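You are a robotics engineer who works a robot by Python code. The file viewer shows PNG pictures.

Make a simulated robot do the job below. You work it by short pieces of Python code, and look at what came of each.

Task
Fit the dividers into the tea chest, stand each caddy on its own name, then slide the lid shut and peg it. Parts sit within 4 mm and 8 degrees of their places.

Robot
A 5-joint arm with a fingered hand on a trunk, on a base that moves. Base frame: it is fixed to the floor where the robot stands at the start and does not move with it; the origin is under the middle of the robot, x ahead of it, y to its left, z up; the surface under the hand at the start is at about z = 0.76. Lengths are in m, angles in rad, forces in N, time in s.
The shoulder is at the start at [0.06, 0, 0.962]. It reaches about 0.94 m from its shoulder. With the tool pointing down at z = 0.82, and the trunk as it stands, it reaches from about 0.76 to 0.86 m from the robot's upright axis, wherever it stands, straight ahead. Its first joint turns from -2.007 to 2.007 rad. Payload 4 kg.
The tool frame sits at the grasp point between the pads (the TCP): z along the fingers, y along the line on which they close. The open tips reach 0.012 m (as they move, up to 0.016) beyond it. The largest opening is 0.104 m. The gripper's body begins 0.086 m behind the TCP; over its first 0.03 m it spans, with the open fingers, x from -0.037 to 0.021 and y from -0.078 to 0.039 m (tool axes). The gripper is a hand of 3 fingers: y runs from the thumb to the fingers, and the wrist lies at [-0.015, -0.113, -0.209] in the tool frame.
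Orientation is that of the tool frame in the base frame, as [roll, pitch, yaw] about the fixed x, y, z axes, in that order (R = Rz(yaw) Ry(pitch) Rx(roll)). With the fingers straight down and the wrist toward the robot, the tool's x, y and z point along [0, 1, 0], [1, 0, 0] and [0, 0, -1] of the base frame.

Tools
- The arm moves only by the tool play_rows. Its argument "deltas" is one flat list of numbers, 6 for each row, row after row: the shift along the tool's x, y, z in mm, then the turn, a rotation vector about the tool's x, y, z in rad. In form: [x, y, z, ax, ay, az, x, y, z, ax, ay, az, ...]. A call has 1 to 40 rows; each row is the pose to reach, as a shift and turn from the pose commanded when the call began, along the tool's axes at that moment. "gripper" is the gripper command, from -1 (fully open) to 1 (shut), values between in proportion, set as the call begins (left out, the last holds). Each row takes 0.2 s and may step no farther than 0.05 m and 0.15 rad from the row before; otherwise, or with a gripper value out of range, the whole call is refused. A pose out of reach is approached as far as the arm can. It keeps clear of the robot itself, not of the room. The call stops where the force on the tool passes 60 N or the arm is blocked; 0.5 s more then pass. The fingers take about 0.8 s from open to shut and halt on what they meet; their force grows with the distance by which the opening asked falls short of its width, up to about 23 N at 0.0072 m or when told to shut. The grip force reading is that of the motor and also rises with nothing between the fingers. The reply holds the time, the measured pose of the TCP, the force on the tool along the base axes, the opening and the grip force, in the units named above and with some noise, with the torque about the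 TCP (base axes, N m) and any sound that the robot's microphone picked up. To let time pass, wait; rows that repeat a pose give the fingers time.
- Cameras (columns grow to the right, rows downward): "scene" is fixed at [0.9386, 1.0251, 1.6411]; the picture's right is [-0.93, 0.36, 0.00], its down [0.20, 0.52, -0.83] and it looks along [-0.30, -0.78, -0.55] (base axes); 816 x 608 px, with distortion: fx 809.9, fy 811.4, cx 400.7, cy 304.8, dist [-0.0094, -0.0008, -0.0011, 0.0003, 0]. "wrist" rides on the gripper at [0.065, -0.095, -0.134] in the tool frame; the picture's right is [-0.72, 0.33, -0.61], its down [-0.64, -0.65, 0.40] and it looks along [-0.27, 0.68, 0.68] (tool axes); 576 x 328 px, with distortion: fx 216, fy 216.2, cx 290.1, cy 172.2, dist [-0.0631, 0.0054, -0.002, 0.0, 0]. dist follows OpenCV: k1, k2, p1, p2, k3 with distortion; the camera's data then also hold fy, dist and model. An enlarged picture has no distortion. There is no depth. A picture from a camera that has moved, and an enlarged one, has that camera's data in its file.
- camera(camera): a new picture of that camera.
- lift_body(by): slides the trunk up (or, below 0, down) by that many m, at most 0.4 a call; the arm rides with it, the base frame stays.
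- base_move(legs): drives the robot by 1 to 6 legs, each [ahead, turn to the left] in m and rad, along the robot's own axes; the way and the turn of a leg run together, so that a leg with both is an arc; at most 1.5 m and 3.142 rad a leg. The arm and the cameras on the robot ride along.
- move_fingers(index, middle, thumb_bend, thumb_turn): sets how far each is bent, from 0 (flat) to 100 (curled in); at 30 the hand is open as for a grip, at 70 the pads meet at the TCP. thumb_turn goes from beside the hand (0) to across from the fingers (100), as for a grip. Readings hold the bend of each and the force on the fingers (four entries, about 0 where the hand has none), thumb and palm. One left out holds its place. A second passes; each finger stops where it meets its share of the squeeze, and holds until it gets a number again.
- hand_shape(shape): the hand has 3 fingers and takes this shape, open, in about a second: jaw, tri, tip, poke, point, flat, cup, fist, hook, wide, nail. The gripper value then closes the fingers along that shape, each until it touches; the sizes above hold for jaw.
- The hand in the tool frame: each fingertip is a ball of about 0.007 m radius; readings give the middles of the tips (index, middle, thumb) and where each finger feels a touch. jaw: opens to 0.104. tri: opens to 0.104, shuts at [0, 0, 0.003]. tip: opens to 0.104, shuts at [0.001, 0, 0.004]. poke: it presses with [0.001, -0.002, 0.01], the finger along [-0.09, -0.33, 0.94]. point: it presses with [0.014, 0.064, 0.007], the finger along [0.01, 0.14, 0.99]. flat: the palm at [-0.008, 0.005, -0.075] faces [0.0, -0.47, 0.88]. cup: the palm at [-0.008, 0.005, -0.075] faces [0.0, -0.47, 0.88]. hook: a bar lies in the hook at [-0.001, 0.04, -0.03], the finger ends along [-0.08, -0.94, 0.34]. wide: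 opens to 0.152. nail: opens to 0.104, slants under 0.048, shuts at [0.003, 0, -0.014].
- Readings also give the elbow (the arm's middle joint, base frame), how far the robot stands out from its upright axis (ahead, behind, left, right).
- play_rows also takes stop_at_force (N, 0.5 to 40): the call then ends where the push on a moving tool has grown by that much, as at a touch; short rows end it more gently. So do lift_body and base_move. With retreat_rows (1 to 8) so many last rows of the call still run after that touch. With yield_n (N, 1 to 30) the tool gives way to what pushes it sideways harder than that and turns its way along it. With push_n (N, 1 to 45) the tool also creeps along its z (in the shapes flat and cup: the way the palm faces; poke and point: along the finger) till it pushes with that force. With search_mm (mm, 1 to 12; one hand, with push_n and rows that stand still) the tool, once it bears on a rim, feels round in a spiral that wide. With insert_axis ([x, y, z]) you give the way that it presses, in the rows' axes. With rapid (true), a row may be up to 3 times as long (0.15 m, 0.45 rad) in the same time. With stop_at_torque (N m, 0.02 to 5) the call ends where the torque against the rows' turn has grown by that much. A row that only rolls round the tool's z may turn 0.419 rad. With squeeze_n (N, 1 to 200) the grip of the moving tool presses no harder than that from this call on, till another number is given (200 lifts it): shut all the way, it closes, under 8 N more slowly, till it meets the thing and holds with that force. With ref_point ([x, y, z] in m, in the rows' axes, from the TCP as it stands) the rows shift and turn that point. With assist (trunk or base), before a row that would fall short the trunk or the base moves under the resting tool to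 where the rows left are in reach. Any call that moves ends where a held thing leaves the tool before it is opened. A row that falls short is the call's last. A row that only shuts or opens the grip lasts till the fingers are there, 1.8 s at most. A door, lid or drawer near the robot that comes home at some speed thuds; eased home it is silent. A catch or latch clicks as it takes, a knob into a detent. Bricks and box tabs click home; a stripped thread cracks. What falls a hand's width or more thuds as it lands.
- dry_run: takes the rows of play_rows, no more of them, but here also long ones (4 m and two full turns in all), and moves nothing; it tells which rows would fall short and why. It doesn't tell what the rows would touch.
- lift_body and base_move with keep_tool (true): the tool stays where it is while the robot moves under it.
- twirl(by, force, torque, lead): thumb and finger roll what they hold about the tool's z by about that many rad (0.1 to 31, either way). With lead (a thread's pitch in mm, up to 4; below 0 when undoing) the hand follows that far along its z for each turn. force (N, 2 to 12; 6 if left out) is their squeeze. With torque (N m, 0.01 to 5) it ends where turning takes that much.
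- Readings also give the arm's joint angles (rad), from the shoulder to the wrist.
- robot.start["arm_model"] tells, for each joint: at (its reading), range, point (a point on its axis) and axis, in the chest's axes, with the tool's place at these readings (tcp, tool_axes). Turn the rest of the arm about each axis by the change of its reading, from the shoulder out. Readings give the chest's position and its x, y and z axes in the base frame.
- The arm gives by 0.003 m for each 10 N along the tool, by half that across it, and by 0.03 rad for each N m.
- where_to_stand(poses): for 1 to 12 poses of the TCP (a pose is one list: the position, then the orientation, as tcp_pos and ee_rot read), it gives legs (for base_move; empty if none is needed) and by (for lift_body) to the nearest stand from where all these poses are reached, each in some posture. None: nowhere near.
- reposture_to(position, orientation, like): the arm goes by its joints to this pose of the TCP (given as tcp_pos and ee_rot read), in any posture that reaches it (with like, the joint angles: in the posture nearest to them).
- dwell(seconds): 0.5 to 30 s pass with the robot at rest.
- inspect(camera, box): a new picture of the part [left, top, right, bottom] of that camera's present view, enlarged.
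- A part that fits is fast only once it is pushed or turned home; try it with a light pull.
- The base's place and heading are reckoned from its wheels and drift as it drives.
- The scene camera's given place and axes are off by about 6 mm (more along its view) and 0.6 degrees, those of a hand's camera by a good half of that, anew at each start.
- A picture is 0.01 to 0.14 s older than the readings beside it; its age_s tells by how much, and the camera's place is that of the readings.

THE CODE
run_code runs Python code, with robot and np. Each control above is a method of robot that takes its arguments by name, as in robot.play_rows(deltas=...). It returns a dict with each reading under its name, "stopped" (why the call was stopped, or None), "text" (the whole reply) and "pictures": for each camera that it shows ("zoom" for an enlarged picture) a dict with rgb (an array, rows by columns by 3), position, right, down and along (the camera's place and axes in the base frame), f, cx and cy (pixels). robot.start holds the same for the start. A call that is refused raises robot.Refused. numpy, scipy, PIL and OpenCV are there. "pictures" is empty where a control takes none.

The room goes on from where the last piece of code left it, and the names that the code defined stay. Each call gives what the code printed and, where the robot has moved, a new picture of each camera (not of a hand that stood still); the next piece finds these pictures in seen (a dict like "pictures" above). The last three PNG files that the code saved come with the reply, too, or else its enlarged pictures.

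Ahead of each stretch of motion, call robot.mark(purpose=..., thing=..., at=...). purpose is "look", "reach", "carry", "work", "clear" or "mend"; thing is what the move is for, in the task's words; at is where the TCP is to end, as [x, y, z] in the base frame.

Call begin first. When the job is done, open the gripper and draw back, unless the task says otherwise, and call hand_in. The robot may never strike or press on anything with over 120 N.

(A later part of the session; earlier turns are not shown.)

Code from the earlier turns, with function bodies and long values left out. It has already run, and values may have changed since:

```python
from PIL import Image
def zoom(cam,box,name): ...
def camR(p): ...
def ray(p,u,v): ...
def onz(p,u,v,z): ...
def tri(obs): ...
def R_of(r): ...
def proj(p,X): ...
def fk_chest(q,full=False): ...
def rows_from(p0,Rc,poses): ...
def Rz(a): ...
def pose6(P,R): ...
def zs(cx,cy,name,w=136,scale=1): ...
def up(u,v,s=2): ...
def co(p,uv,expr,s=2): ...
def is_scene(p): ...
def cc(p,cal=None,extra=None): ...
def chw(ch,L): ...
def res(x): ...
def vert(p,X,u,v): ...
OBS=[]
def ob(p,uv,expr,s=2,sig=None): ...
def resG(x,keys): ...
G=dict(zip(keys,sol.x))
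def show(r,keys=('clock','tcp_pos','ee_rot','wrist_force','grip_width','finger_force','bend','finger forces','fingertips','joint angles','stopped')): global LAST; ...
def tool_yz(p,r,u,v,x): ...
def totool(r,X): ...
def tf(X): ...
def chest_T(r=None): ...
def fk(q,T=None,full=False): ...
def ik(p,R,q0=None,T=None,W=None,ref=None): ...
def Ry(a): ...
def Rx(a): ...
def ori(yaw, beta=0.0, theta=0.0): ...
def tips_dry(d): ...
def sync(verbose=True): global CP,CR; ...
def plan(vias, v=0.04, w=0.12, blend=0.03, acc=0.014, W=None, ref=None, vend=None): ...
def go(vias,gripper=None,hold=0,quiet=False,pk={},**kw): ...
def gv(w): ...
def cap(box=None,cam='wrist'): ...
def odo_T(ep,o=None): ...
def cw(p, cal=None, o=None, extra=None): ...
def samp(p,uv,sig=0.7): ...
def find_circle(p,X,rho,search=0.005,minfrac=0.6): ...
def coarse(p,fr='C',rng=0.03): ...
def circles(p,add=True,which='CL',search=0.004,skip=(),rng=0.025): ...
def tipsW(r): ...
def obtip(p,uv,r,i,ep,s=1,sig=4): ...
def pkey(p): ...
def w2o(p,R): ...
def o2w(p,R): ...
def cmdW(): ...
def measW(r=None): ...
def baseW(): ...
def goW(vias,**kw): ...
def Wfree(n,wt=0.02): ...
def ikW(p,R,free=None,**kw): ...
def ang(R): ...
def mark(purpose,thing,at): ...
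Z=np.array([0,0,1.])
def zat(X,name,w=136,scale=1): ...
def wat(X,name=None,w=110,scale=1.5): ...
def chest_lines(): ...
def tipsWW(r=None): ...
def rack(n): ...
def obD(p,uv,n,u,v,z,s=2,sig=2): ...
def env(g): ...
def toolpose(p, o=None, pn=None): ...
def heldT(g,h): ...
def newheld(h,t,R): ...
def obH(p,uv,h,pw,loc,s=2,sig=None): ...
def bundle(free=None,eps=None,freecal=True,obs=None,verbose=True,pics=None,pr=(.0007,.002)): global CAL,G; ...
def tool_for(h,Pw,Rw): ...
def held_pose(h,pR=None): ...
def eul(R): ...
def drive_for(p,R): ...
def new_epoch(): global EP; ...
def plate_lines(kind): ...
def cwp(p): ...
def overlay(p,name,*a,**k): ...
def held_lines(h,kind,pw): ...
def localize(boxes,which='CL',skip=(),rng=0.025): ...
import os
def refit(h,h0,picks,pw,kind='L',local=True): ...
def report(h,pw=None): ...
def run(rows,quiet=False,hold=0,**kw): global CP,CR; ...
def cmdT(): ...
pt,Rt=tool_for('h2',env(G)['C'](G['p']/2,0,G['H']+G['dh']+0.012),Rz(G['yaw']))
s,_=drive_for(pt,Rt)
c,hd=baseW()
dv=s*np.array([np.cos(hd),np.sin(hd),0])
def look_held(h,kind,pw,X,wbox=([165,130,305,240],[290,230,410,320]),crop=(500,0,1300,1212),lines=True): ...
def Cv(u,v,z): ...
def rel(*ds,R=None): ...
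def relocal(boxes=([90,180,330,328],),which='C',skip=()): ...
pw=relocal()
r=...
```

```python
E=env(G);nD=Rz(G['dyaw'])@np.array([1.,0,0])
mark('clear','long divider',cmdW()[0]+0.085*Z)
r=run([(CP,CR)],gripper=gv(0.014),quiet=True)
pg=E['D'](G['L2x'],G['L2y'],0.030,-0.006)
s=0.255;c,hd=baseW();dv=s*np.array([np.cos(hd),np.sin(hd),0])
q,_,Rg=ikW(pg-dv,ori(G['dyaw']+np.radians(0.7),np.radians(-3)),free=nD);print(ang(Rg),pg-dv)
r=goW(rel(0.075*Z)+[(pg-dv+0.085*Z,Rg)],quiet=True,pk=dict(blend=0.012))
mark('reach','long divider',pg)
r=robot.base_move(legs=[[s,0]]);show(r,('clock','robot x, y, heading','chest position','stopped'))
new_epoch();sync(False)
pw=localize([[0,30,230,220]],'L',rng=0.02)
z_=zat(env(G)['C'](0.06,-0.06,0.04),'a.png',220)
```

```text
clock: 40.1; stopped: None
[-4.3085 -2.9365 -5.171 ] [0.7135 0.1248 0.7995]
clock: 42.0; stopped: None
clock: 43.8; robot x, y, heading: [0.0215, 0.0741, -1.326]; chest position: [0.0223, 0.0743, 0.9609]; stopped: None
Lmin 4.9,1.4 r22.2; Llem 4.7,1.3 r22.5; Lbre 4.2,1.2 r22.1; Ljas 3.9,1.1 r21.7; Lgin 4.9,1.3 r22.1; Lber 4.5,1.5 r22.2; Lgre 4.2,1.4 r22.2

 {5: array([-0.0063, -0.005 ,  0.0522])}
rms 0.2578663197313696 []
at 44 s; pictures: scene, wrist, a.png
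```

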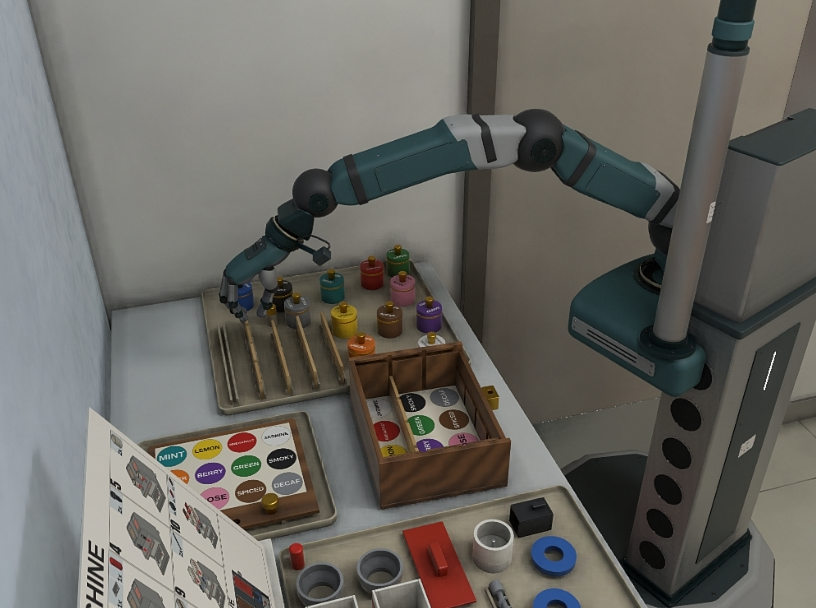

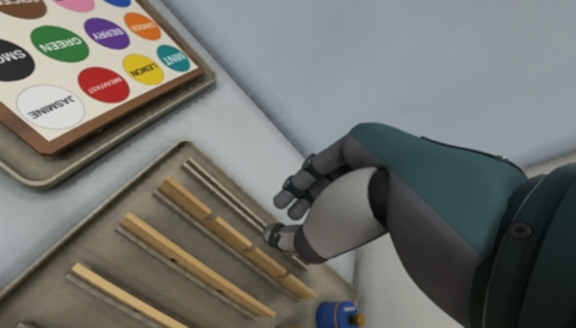

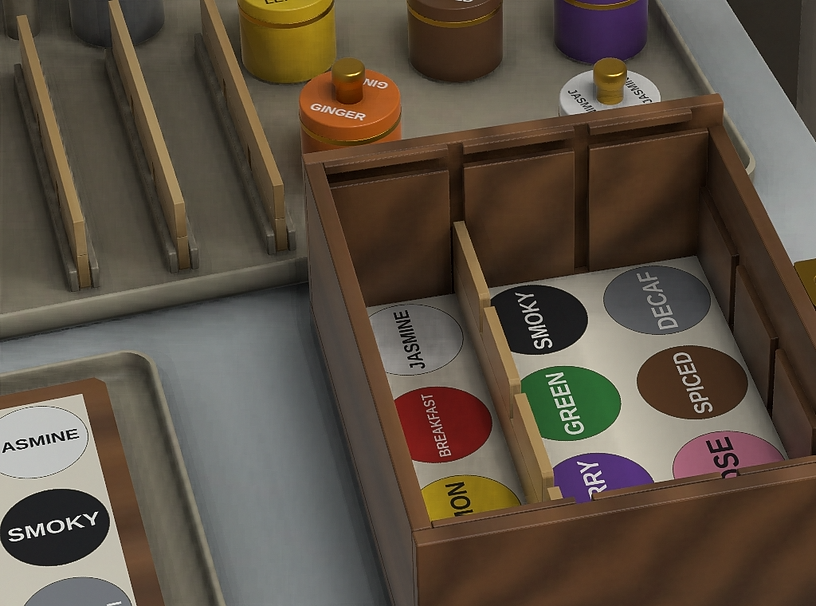

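```python
q,_,Rg=ikW(pg,ori(G['dyaw']+np.radians(0.7),np.radians(-3)),free=nD);print(ang(Rg),cmdW()[0],pg)
pg2=pg+0.001*nD
r=goW([(pg2+0.04*Z,Rg),(pg2,Rg)],gripper=gv(0.022),pk=dict(vend=0.007))
z_=zat(pg,'a.png');overlay(z_,'a.png',[rack('L2')],tipsWW(),1.0,crop=(200,100,650,550))
r=run([(CP,CR)],hold=1,gripper=1);print(r['fingertips'],r['finger forces'])
t,R=heldT(G,'h2');P0=E['D'](G['L2x'],G['L2y'],0,0);pm,Rm=measW();newheld('h3',Rm.T@(P0-pm),Rm.T@Rz(G['dyaw']))
pt,Rt=tool_for('h3',E['C'](-G['p']/2,0,G['H']+G['dh']+0.018),Rz(G['yaw']))
s,_=drive_for(pt,Rt);c,hd=baseW();dv=s*np.array([np.cos(hd),np.sin(hd),0]);print(s,pt-dv)
mark('carry','long divider',pt)
r=goW([(pg2+0.06*Z,Rg),(pg2+0.1*Z-0.02*nD,Rg),(pt-dv,Rt)],pk=dict(acc=0.008,blend=0.02),hold=2);print(r['fingertips'],r['finger forces'])
pw=relocal(([0,20,330,200],),'L')
wa1,wa2,zs3=look_held('h3','L',pw,held_pose('h3')[0]+np.array([0,0.05,0]))
```

```text
[-4.3084 -2.9349 -5.2943] [ 0.7838 -0.1203  0.8849] [ 0.7889 -0.1188  0.7995]
clock: 45.5; wrist_force: [0.0, -0.2, -0.4]; grip_width: 0.0229; finger_force: 0.0; stopped: None
   at [ 0.7896 -0.1187  0.7993] [-4.5613 -2.8987 -5.1566]
clock: 47.1; wrist_force: [1.8, -0.6, -0.5]; grip_width: 0.0008; finger_force: 22.9; stopped: None
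   at [ 0.7901 -0.1188  0.799 ] [-4.5613 -2.956  -5.0993]
    ['mean force: [0.19, -0.19, -0.05]']
[[0.0076, 0.006, 0.0043], [-0.0108, 0.0061, 0.0032], [0.0022, -0.0078, 0.0019]] [14.0, 5.6, 0.0, 0.1, 18.2, 0.0]
-0.3343845210869182 [ 0.6587 -0.1308  0.9051]
clock: 49.7; wrist_force: [0.6, -0.4, -0.1]; grip_width: 0.0002; finger_force: 22.9; stopped: None
   at [ 0.6589 -0.1307  0.9047] [-7.598  -2.8414 -5.2139]
    ['mean force: [-0.21, -0.16, -0.75]']
[[0.0055, 0.0051, 0.0043], [-0.0118, 0.0062, 0.0035], [0.0003, -0.0084, 0.0019]] [15.9, 6.1, 0.1, 0.0, 22.0, 0.0]
7 circles
at 50 s; pictures: scene, wrist, b.png, a.png
```

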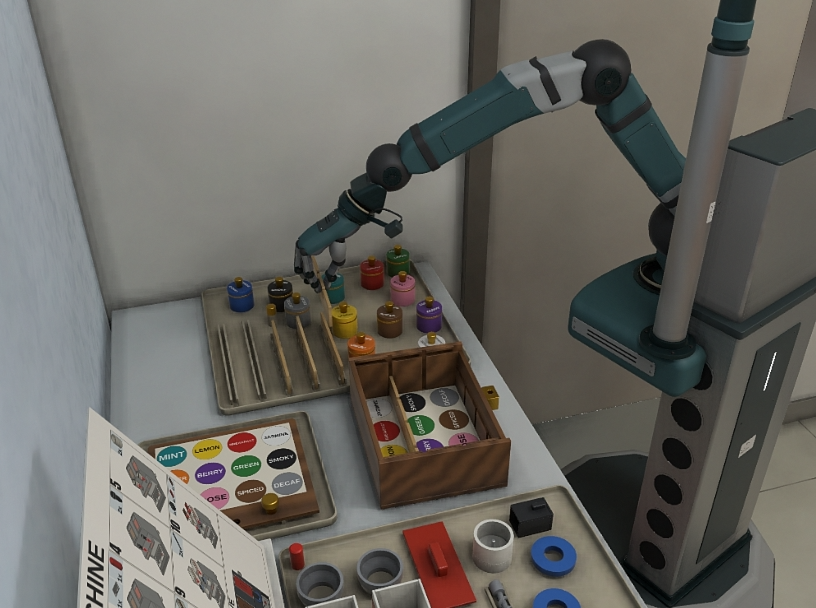

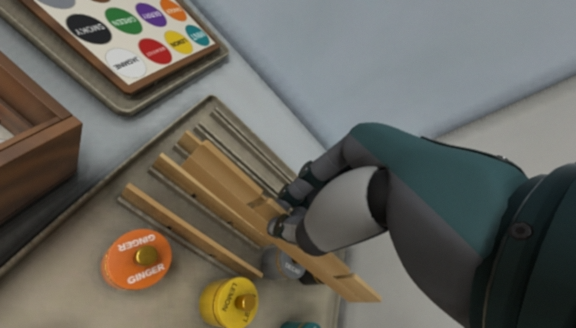

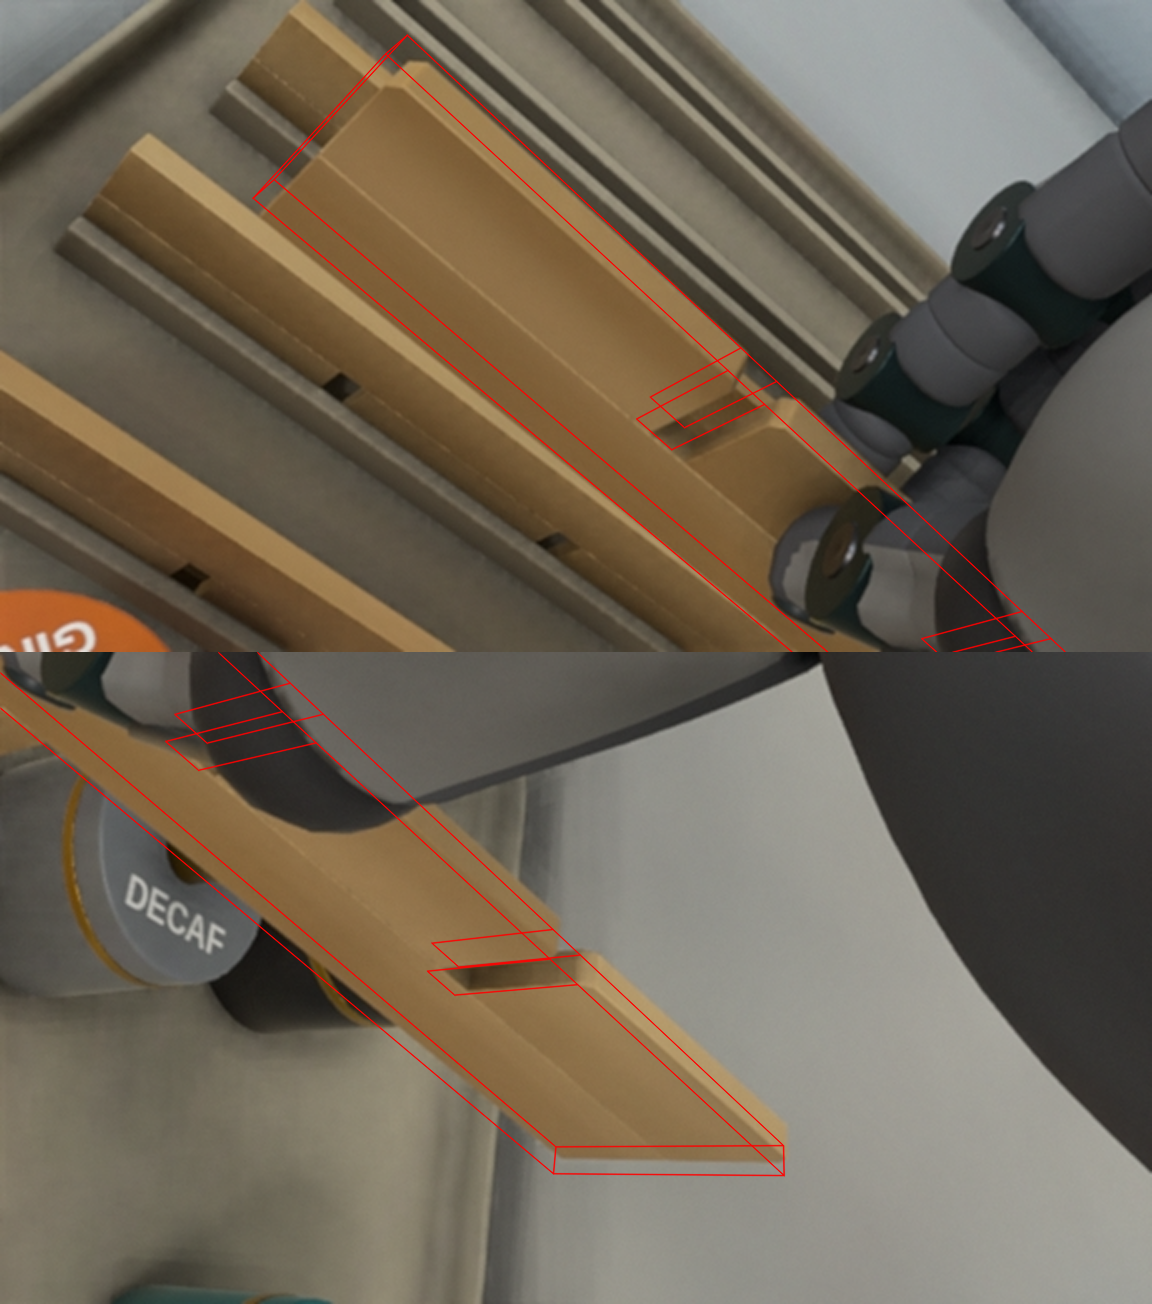

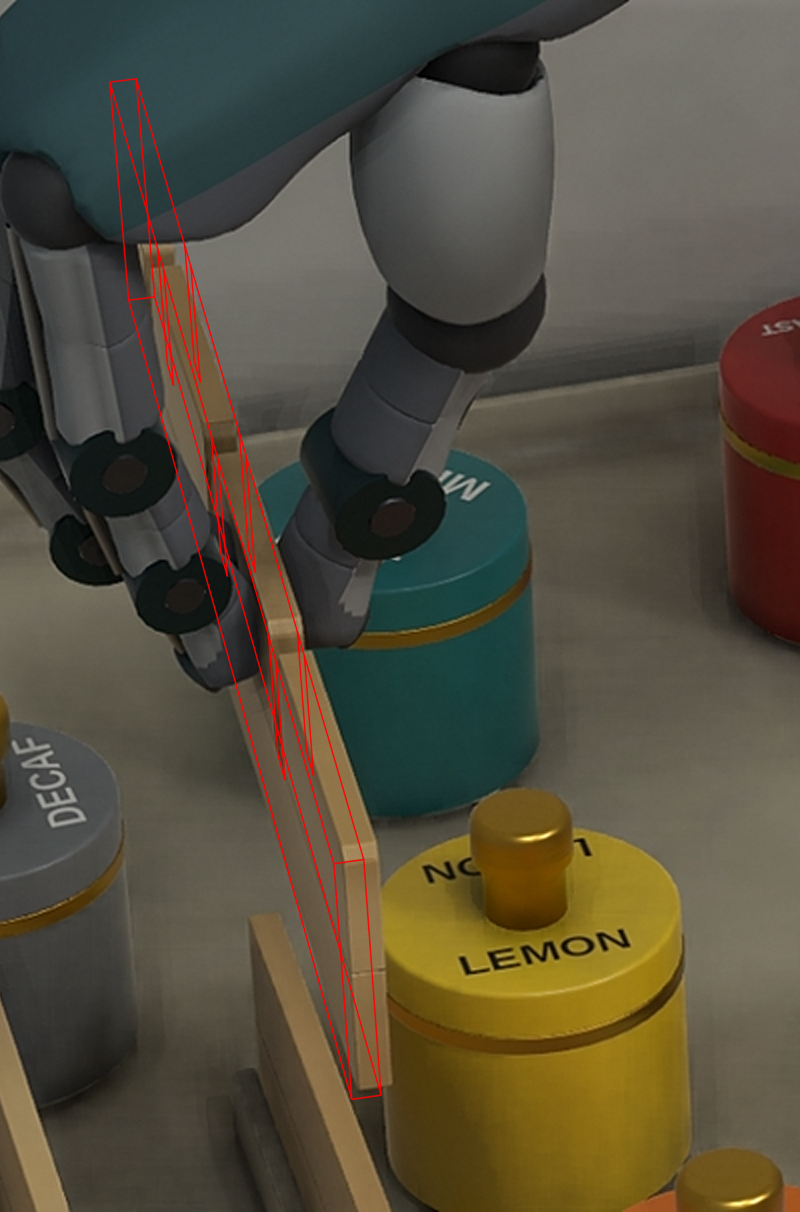

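```python
def picksL(w1,w2,z,a,b,c):
    la=['-td/2,lenL/2,-dh','-td/2,lenL/2,-hm','-td/2,p+sw/2,-hm','-td/2,p-sw/2,-hm','-td/2,lenL/2-ch,0','td/2,lenL/2-ch,0','td/2,p+sw/2+ch,0']
    lb=['-td/2,-p+sw/2,-hm','-td/2,-p-sw/2,-hm','-td/2,-lenL/2,-dh','-td/2,-lenL/2+ch/2,-ch/2','td/2,-lenL/2+ch/2,-ch/2']
    lc=['td/2,lenL/2,-dh','-td/2,lenL/2,-dh','0,lenL/2,-hm','0,lenL/2-ch/2,-ch/2','0,p+sw/2+ch,0','0,sw/2+ch,0','0,-p+sw/2+ch,0']
    return [(p,uv,l) for p,uvs,ls in ((w1,a,la),(w2,b,lb),(z,c,lc)) for uv,l in zip(uvs,ls) if uv]
refit('h4','h3',picksL(wa1,wa2,zs3,[(260,213),(318,153),(651,432),(686,462),(398,85),(422,62),(748,355)],[(444,318),(469,340),(559,504),(786,509),(789,480)],[(857,1088),(891,1084),(868,972),(859,853),(788,654),(723,453),(666,267)]),pw)
E=env(G);pt,Rt=tool_for('h4',E['C'](-G['p']/2,0,G['H']+G['dh']+0.016),Rz(G['yaw']))
s,_=drive_for(pt,Rt);c,hd=baseW();dv=s*np.array([np.cos(hd),np.sin(hd),0]);print(s,pt-dv,cmdW()[0],ang(Rt))
s=s/1.02
r=robot.base_move(legs=[[float(s),0]],stop_at_force=15);show(r,('clock','wrist_force','robot x, y, heading','chest position','fingertips','stopped'))
new_epoch();sync(False)
pw=localize([[90,150,330,328]],'C',rng=0.015,skip=[('C',n) for n in ('mint','lemon','breakfast','jasmine')]);pw=localize([[230,70,370,190]],'L',rng=0.008);report('h4',pw)
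wa1,wa2,zs3=look_held('h4','L',pw,held_pose('h4')[0]+np.array([0,0.05,-0.03]))
```

```text
in hand [-0.0327 -0.0013 -0.0048] [0.6094 5.3315 1.8952]
in chest frame [ 113.2995 -302.9632  139.3033] yaw,x,y [ 1.468   0.071  -0.9193]
-0.35721986702376035 [ 0.6662 -0.1508  0.9018] [ 0.6603 -0.1291  0.9051] [-8.9018 -1.9601 -5.308 ]
clock: 57.2; wrist_force: [0.5, -0.8, 0.0]; robot x, y, heading: [-0.0602, 0.4155, -1.33]; chest position: [-0.064, 0.4151, 0.9606]; fingertips: [[0.0055, 0.0051, 0.0043], [-0.0108, 0.007, 0.0047], [-0.0008, -0.008, 0.0018]]; stopped: None
Cgin -2.4,-0.1 r23.8; Cber -2.4,0.0 r23.7; Cgre -2.3,0.1 r23.7; Csmo -2.3,0.3 r23.5; Ceve -2.4,0.1 r24.0; Cros -2.3,-0.0 r24.2; Cspi -2.3,0.1 r23.8; Cdec -2.1,0.3 r23.9

 {6: array([-0.0196, -0.007 ,  0.0506])}
rms 0.21182081330849298 []
Lbre 0.2,-0.0 r21.4; Lgin 0.4,-0.8 r21.9; Lber 1.0,-0.8 r22.0; Lgre 0.4,-0.5 r22.1; Lsmo 0.2,-0.4 r21.8; Leve 0.9,-0.8 r21.9; Lros 0.8,-0.8 r22.5; Lspi 0.7,-0.6 r22.0; Ldec 0.4,-0.5 r22.3

 {6: array([-0.0196, -0.008 ,  0.052 ])}
rms 0.3286625570570984 []
in chest frame [-33.2389  15.5889 139.596 ] yaw,x,y [ 1.4573  0.0936 -0.9107]
at 57 s; pictures: scene, wrist, b.png, a.png
```

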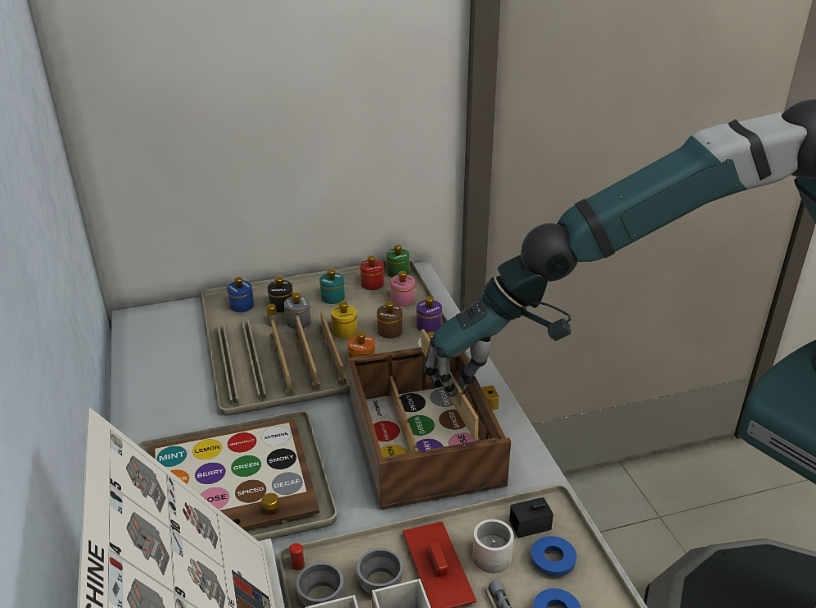

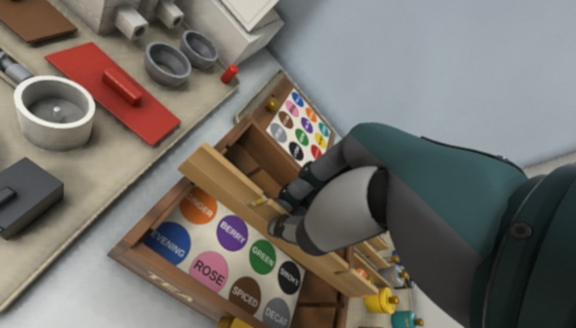

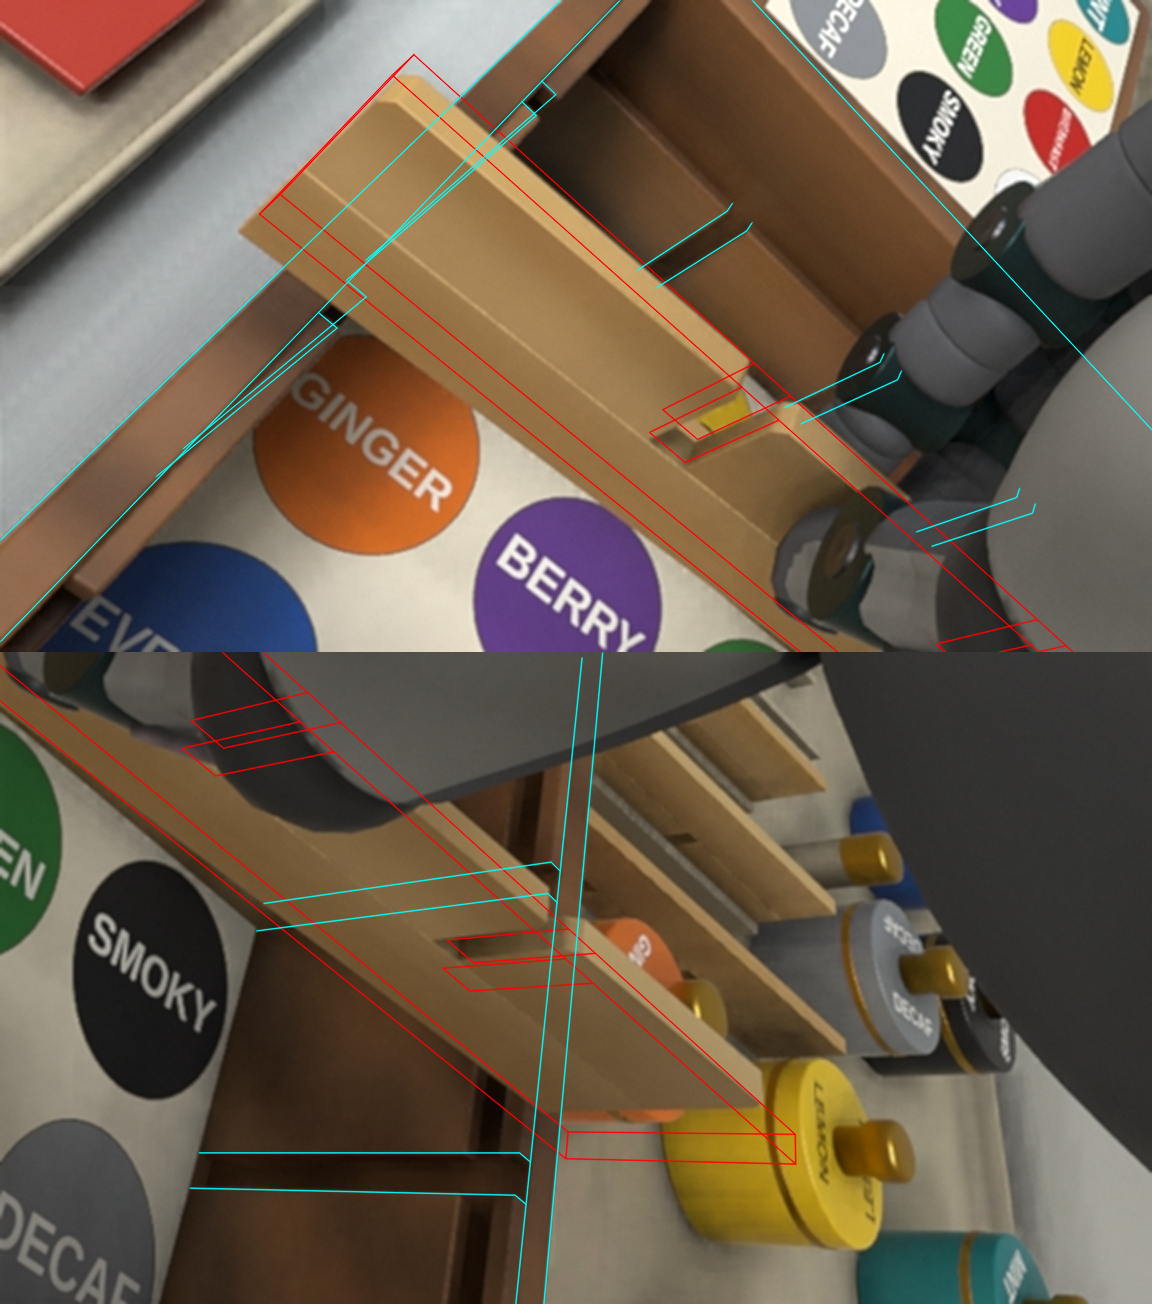

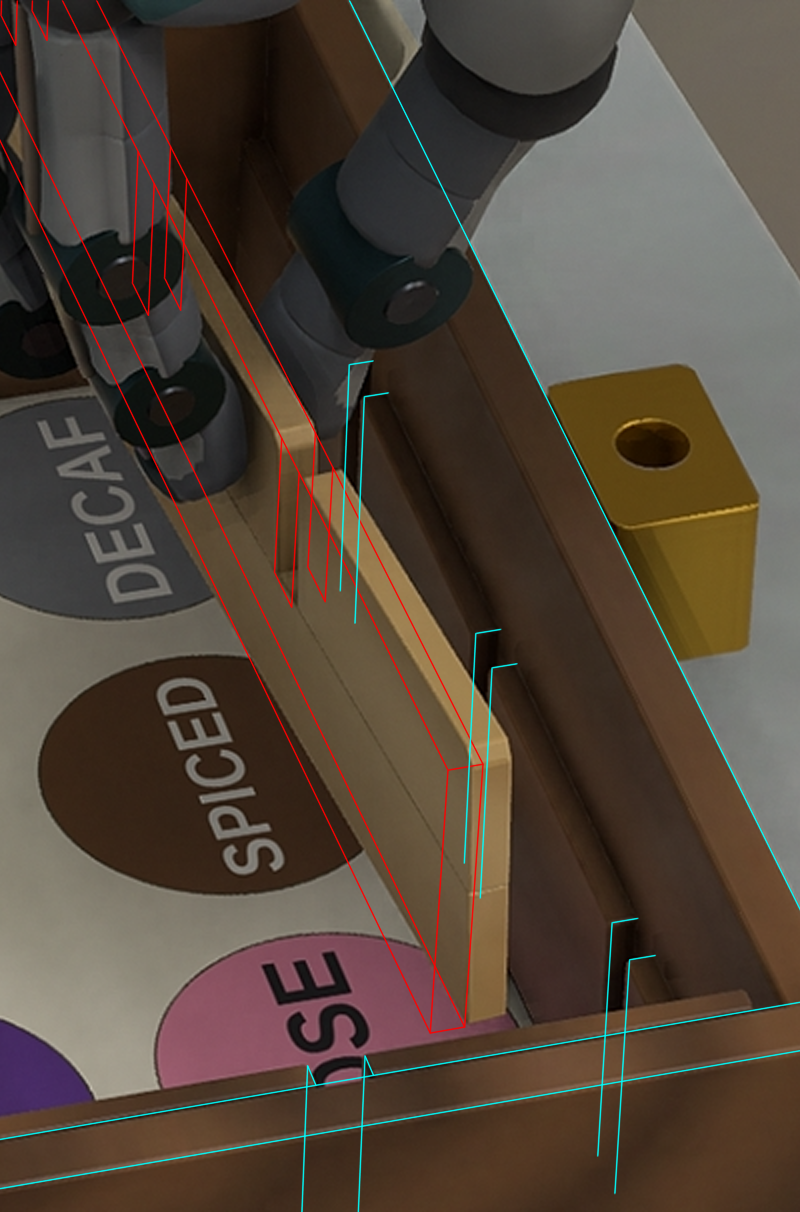

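```python
refit('h5','h4',picksL(wa1,wa2,zs3,[(238,231),(302,167),(647,437),(684,465),(386,100),(412,75),(749,358)],[(435,288),(459,309),(543,459),(760,455),(762,428)],[(968,1024),(1006,1017),(988,889),(990,757),(825,474)]),pw)
E=env(G);pt,Rt=tool_for('h5',E['C'](-G['p']/2,0,G['H']+G['dh']+0.006),Rz(G['yaw']));print(ang(Rt),drive_for(pt,Rt))
q,pp,RR=ikW(pt,Rt,free=Cv(1,0,0));print(eul(Rz(-G['yaw'])@RR@heldT(G,'h5')[1]))
```

```text
in hand [-0.0327  0.0008 -0.0034] [3.3592 6.7289 3.0398]
in chest frame [-31.0064  15.6517 138.3027] yaw,x,y [4.2474 1.3037 0.4875]
[-11.8482  -3.4504  -6.5286] (np.float64(-0.06251072290853509), np.float64(0.556404360141869))
[ 0.0011  3.573  -0.0002]
at 57 s; pictures: none, as the robot has not moved
```

```python
s=-0.068;c,hd=baseW();dv=s*np.array([np.cos(hd),np.sin(hd),0])
pt,Rt=tool_for('h5',E['C'](-G['p']/2,0,G['H']+G['dh']+0.010),Rz(G['yaw']))
r=goW([(pt-dv+0.002*Z,Rt)],quiet=True,pk=dict(acc=0.012))
r=robot.base_move(legs=[[float(s),0]],stop_at_force=15);show(r,('clock','wrist_force','robot x, y, heading','chest position','fingertips','stopped'))
new_epoch();sync(False)
SK=[('C',n) for n in ('mint','lemon','breakfast','jasmine')]
pw=localize([[90,150,330,328]],'C',rng=0.012,skip=SK);report('h5',pw)
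wa1,wa2,zs3=look_held('h5','L',pw,held_pose('h5')[0]+np.array([0,0.05,-0.03]))
```

```text
clock: 58.7; stopped: None
clock: 60.7; wrist_force: [0.0, 0.4, -1.2]; robot x, y, heading: [-0.0779, 0.4794, -1.326]; chest position: [-0.079, 0.4809, 0.9617]; fingertips: [[0.0055, 0.0051, 0.0043], [-0.0108, 0.007, 0.0047], [0.0, -0.0084, 0.0018]]; stopped: None
Cgin 1.1,0.7 r23.9; Cber 1.0,0.7 r23.7; Cgre 0.9,0.8 r23.7; Csmo 0.9,0.9 r23.4; Ceve 1.1,0.6 r23.8; Cros 1.1,0.6 r24.2; Cspi 1.0,0.7 r23.8; Cdec 1.1,0.7 r24.0

 {7: array([-0.0241, -0.0091,  0.052 ])}
rms 0.1510542764365768 []
in chest frame [-30.5787  -0.663  133.0528] yaw,x,y [ 0.0306 -0.2539  0.0182]
at 61 s; pictures: scene, wrist, b.png, a.png
```

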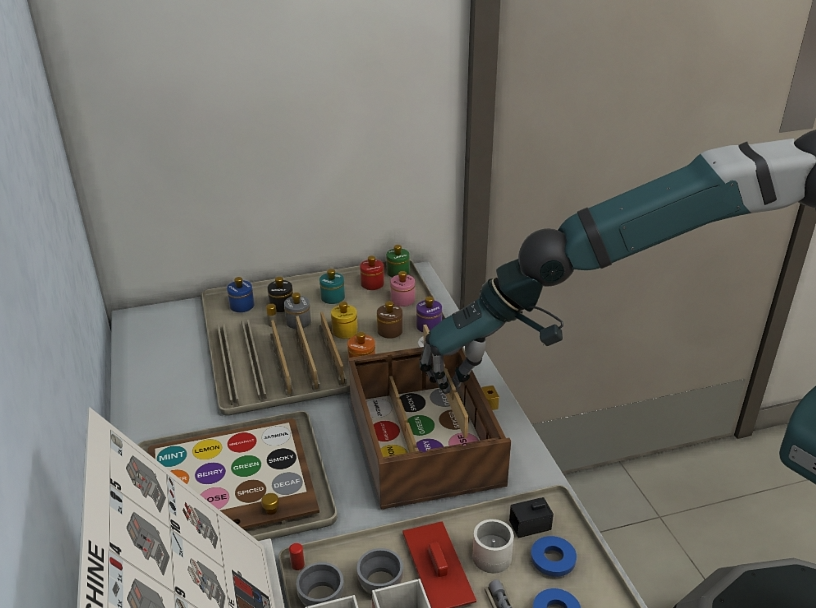

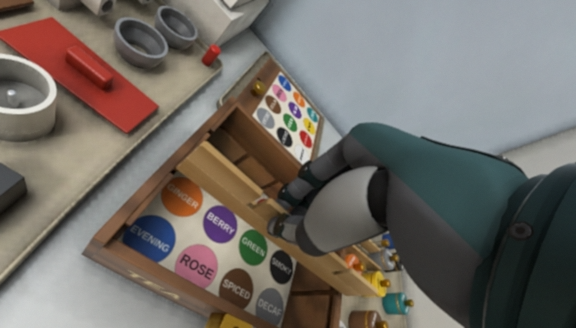

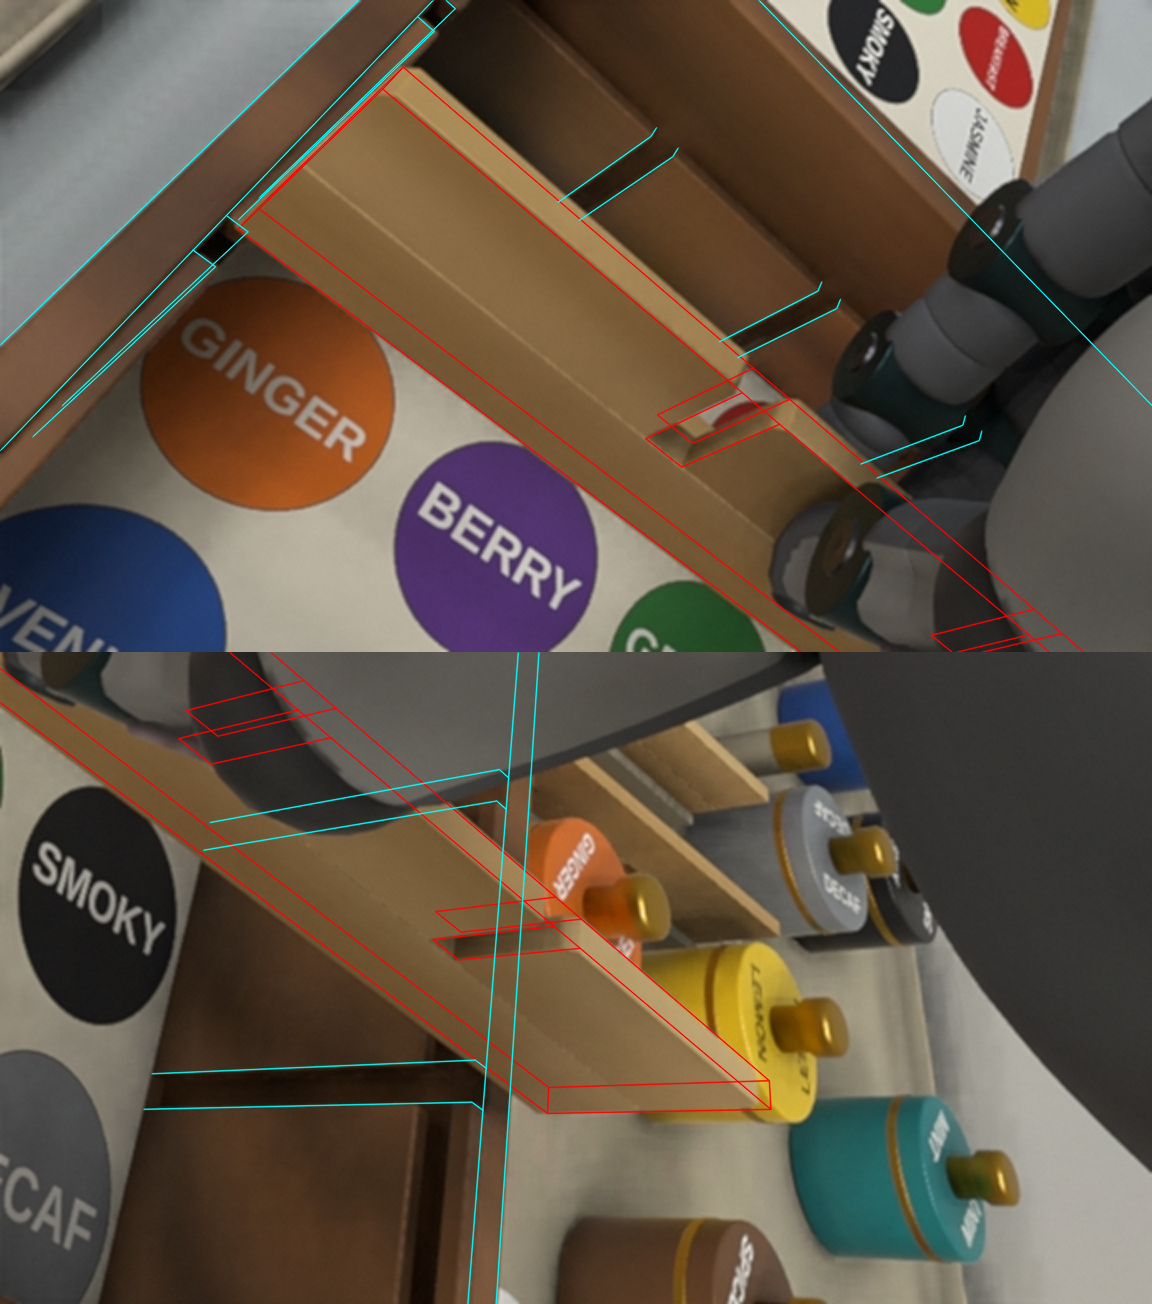

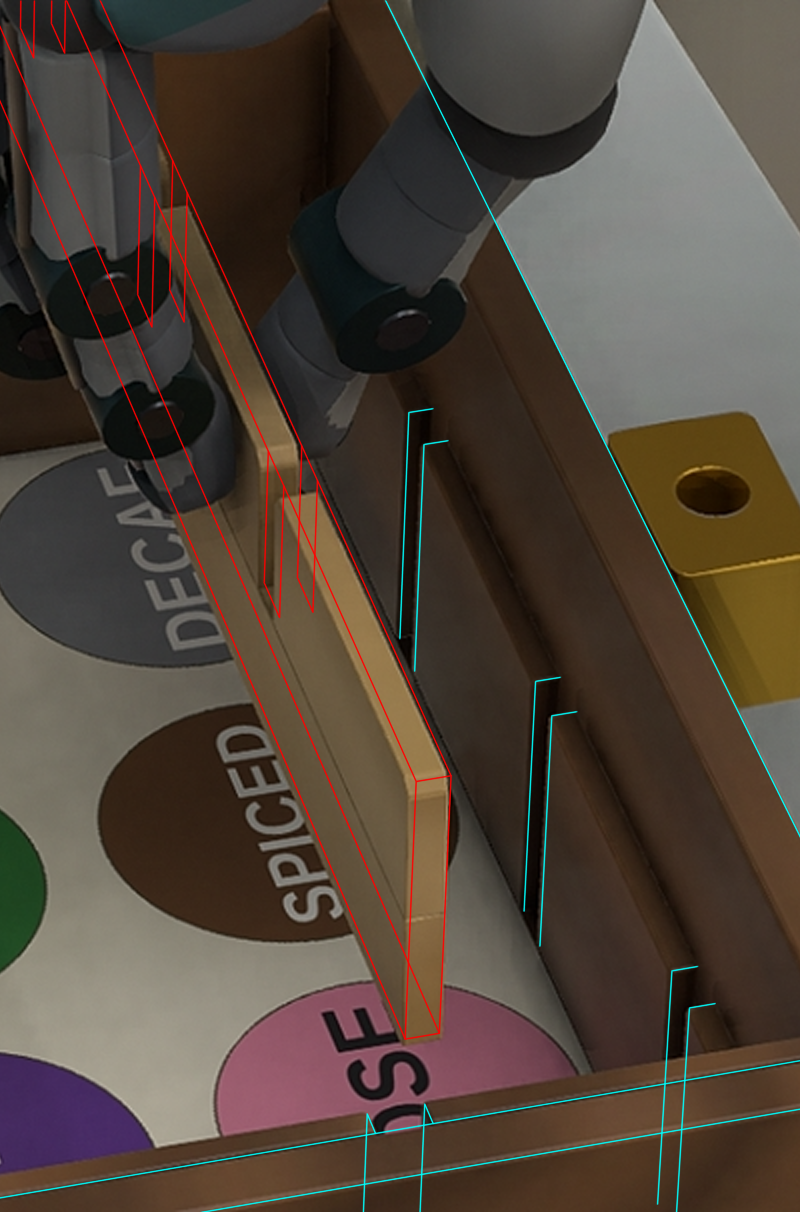

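```python
mark('work','long divider',cmdW()[0]+Cv(0.002,0,-0.093))
r=goW(rel(Cv(0.002,0.0002,-0.005),Cv(0.002,0.0002,-0.028)),pk=dict(v=0.005,acc=0.003,blend=0.002),stop_at_force=2.0)
report('h5');z_=zat(env(G)['C'](-G['p']/2,0.05,0.08),'a.png',136);overlay(z_,'a.png',[plate_lines('L')@held_pose('h5')[1].T+held_pose('h5')[0]],scale=1.3)
```

```text
clock: 62.4; wrist_force: [-1.1, 0.2, -0.5]; grip_width: 0.0002; finger_force: 22.7; stopped: None
   at [0.5637 0.1913 0.8716] [-11.7939  -3.4717  -6.7609]
in chest frame [-26.5553   0.4994 105.7432] yaw,x,y [ 0.0568 -0.2332 -0.006 ]
at 62 s; pictures: scene, wrist, a.png
```

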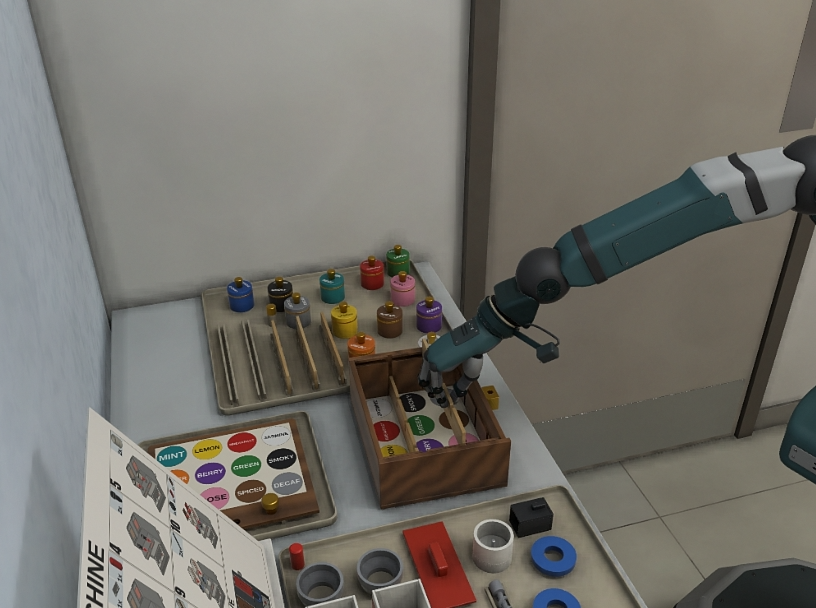

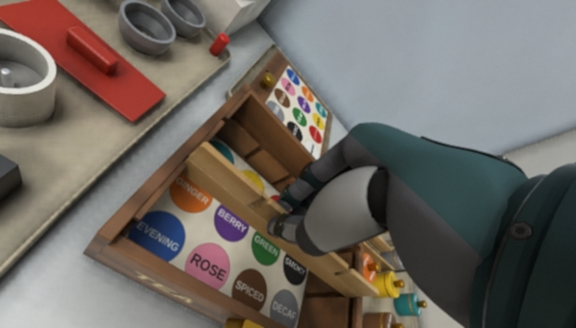

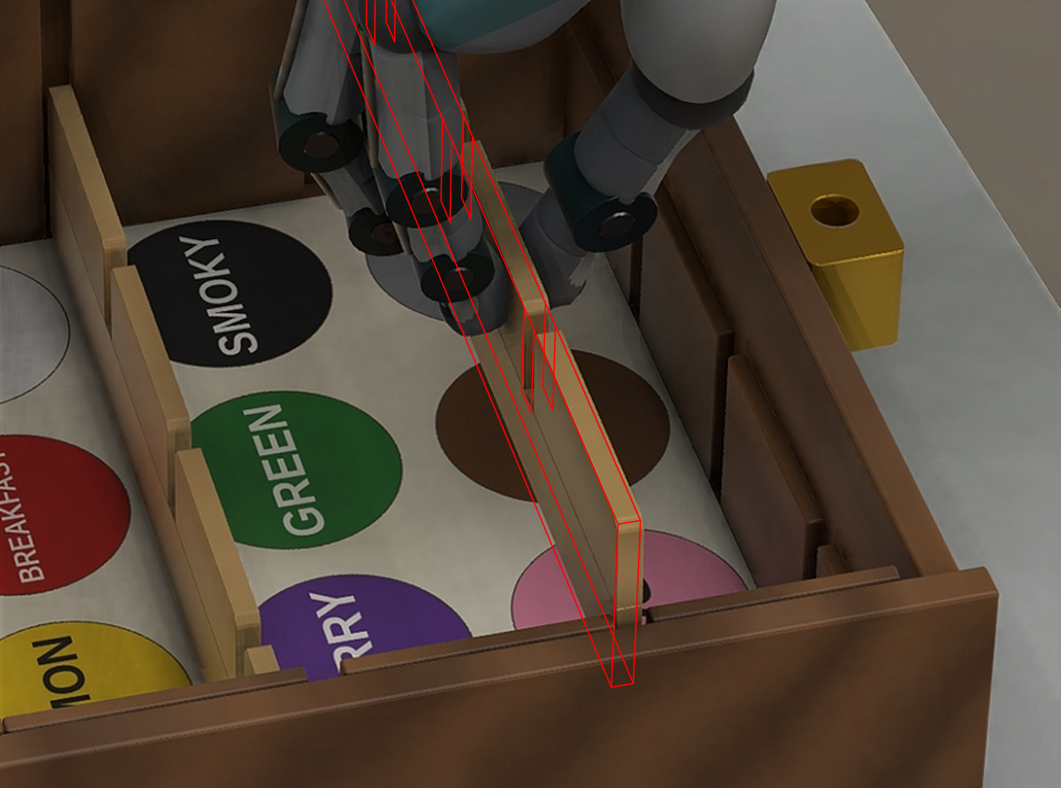

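```python
r=goW(rel(Cv(-0.0012,0,-0.059)),pk=dict(v=0.015,acc=0.006))
r=goW(rel(Cv(0,0,-0.009)),pk=dict(v=0.003,acc=0.003),stop_at_force=3);report('h5')
mark('clear','long divider',cmdW()[0]+0.09*Z)
r=run([(CP,CR)],gripper=gv(0.014),quiet=True)
z_=zat(env(G)['C'](0,0.0,0.06),'a.png',170)
print(baseW())
```

```text
clock: 63.9; wrist_force: [0.1, 3.4, 3.2]; grip_width: 0.0002; finger_force: 23.3; stopped: None
   at [0.5621 0.1912 0.8132] [-11.7939  -3.529   -6.8755]
clock: 64.9; wrist_force: [0.8, 1.7, -0.7]; grip_width: 0.0002; finger_force: 22.9; stopped: stopped in row 3: the force on the tool changed by as much as was asked; the commanded pose now lies on the row's line, as far along as the tool got
   at [0.5631 0.1905 0.8112] [-11.7939  -3.5863  -6.8755]
    ["stopped in row 3: the force on the tool changed by as much as was asked; the commanded pose now lies on the row's line, as far along as the tool got"]
cmd [0.5703 0.1652 0.8118] [3.0802 0.1203 1.3119] meas [0.5717, 0.1653, 0.8112] [3.079, 0.12, 1.313]
in chest frame [-26.9962  -0.3859  45.4085] yaw,x,y [ 0.0698 -0.355  -0.112 ]
clock: 66.0; stopped: None
(array([-0.1036,  0.4719,  0.9618]), np.float64(-1.275343080073958))
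at 66 s; pictures: scene, wrist, a.png
```

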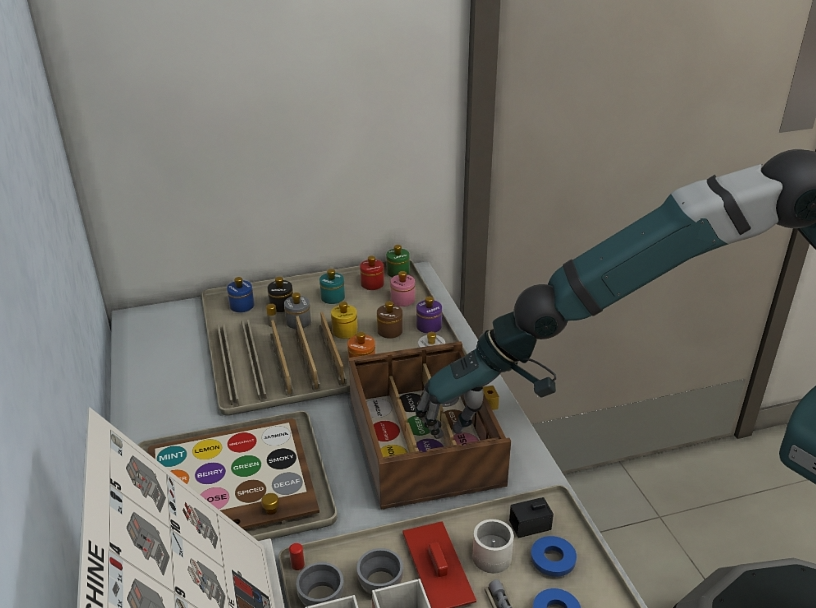

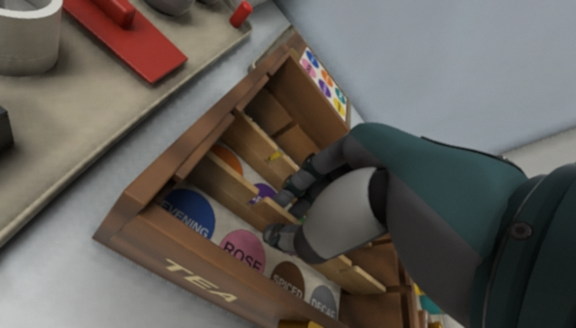

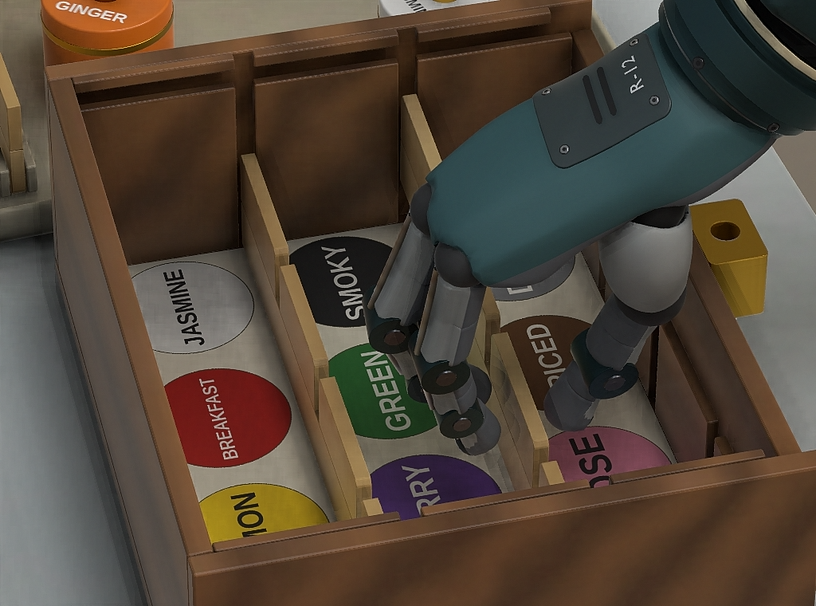

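```python
def seated(kind,k):
    if kind=='L': return (plate_lines('L')+np.array([k*G['p'],0,G['dh']]))@Rz(G['yaw']).T+env(G)['C'](0,0,0)
    return (plate_lines('S')@Rz(np.pi/2).T+np.array([0,k*G['p'],G['dh']]))@Rz(G['yaw']).T+env(G)['C'](0,0,0)
z_=zat(env(G)['C'](0,-0.03,0.05),'a.png',136);overlay(z_,'a.png',[seated('L',-.5),seated('L',.5),chest_lines()],scale=1.6)
pw=relocal(([100,120,400,328],),'C');overlay(pw,'b.png',[seated('L',-.5),seated('L',.5)],scale=2)
print(robot.dry_run(deltas=[0]*6)['text'],LAST['wrist_force'])
```

```text
3 circles
every row is in reach
fingertips at the last pose, as now bent (base frame): [[0.585, 0.167, 0.808], [0.581, 0.151, 0.81], [0.556, 0.169, 0.808]] [-0.6, -0.2, 0.2]
at 66 s; pictures: scene, wrist, a.png, b.png
```

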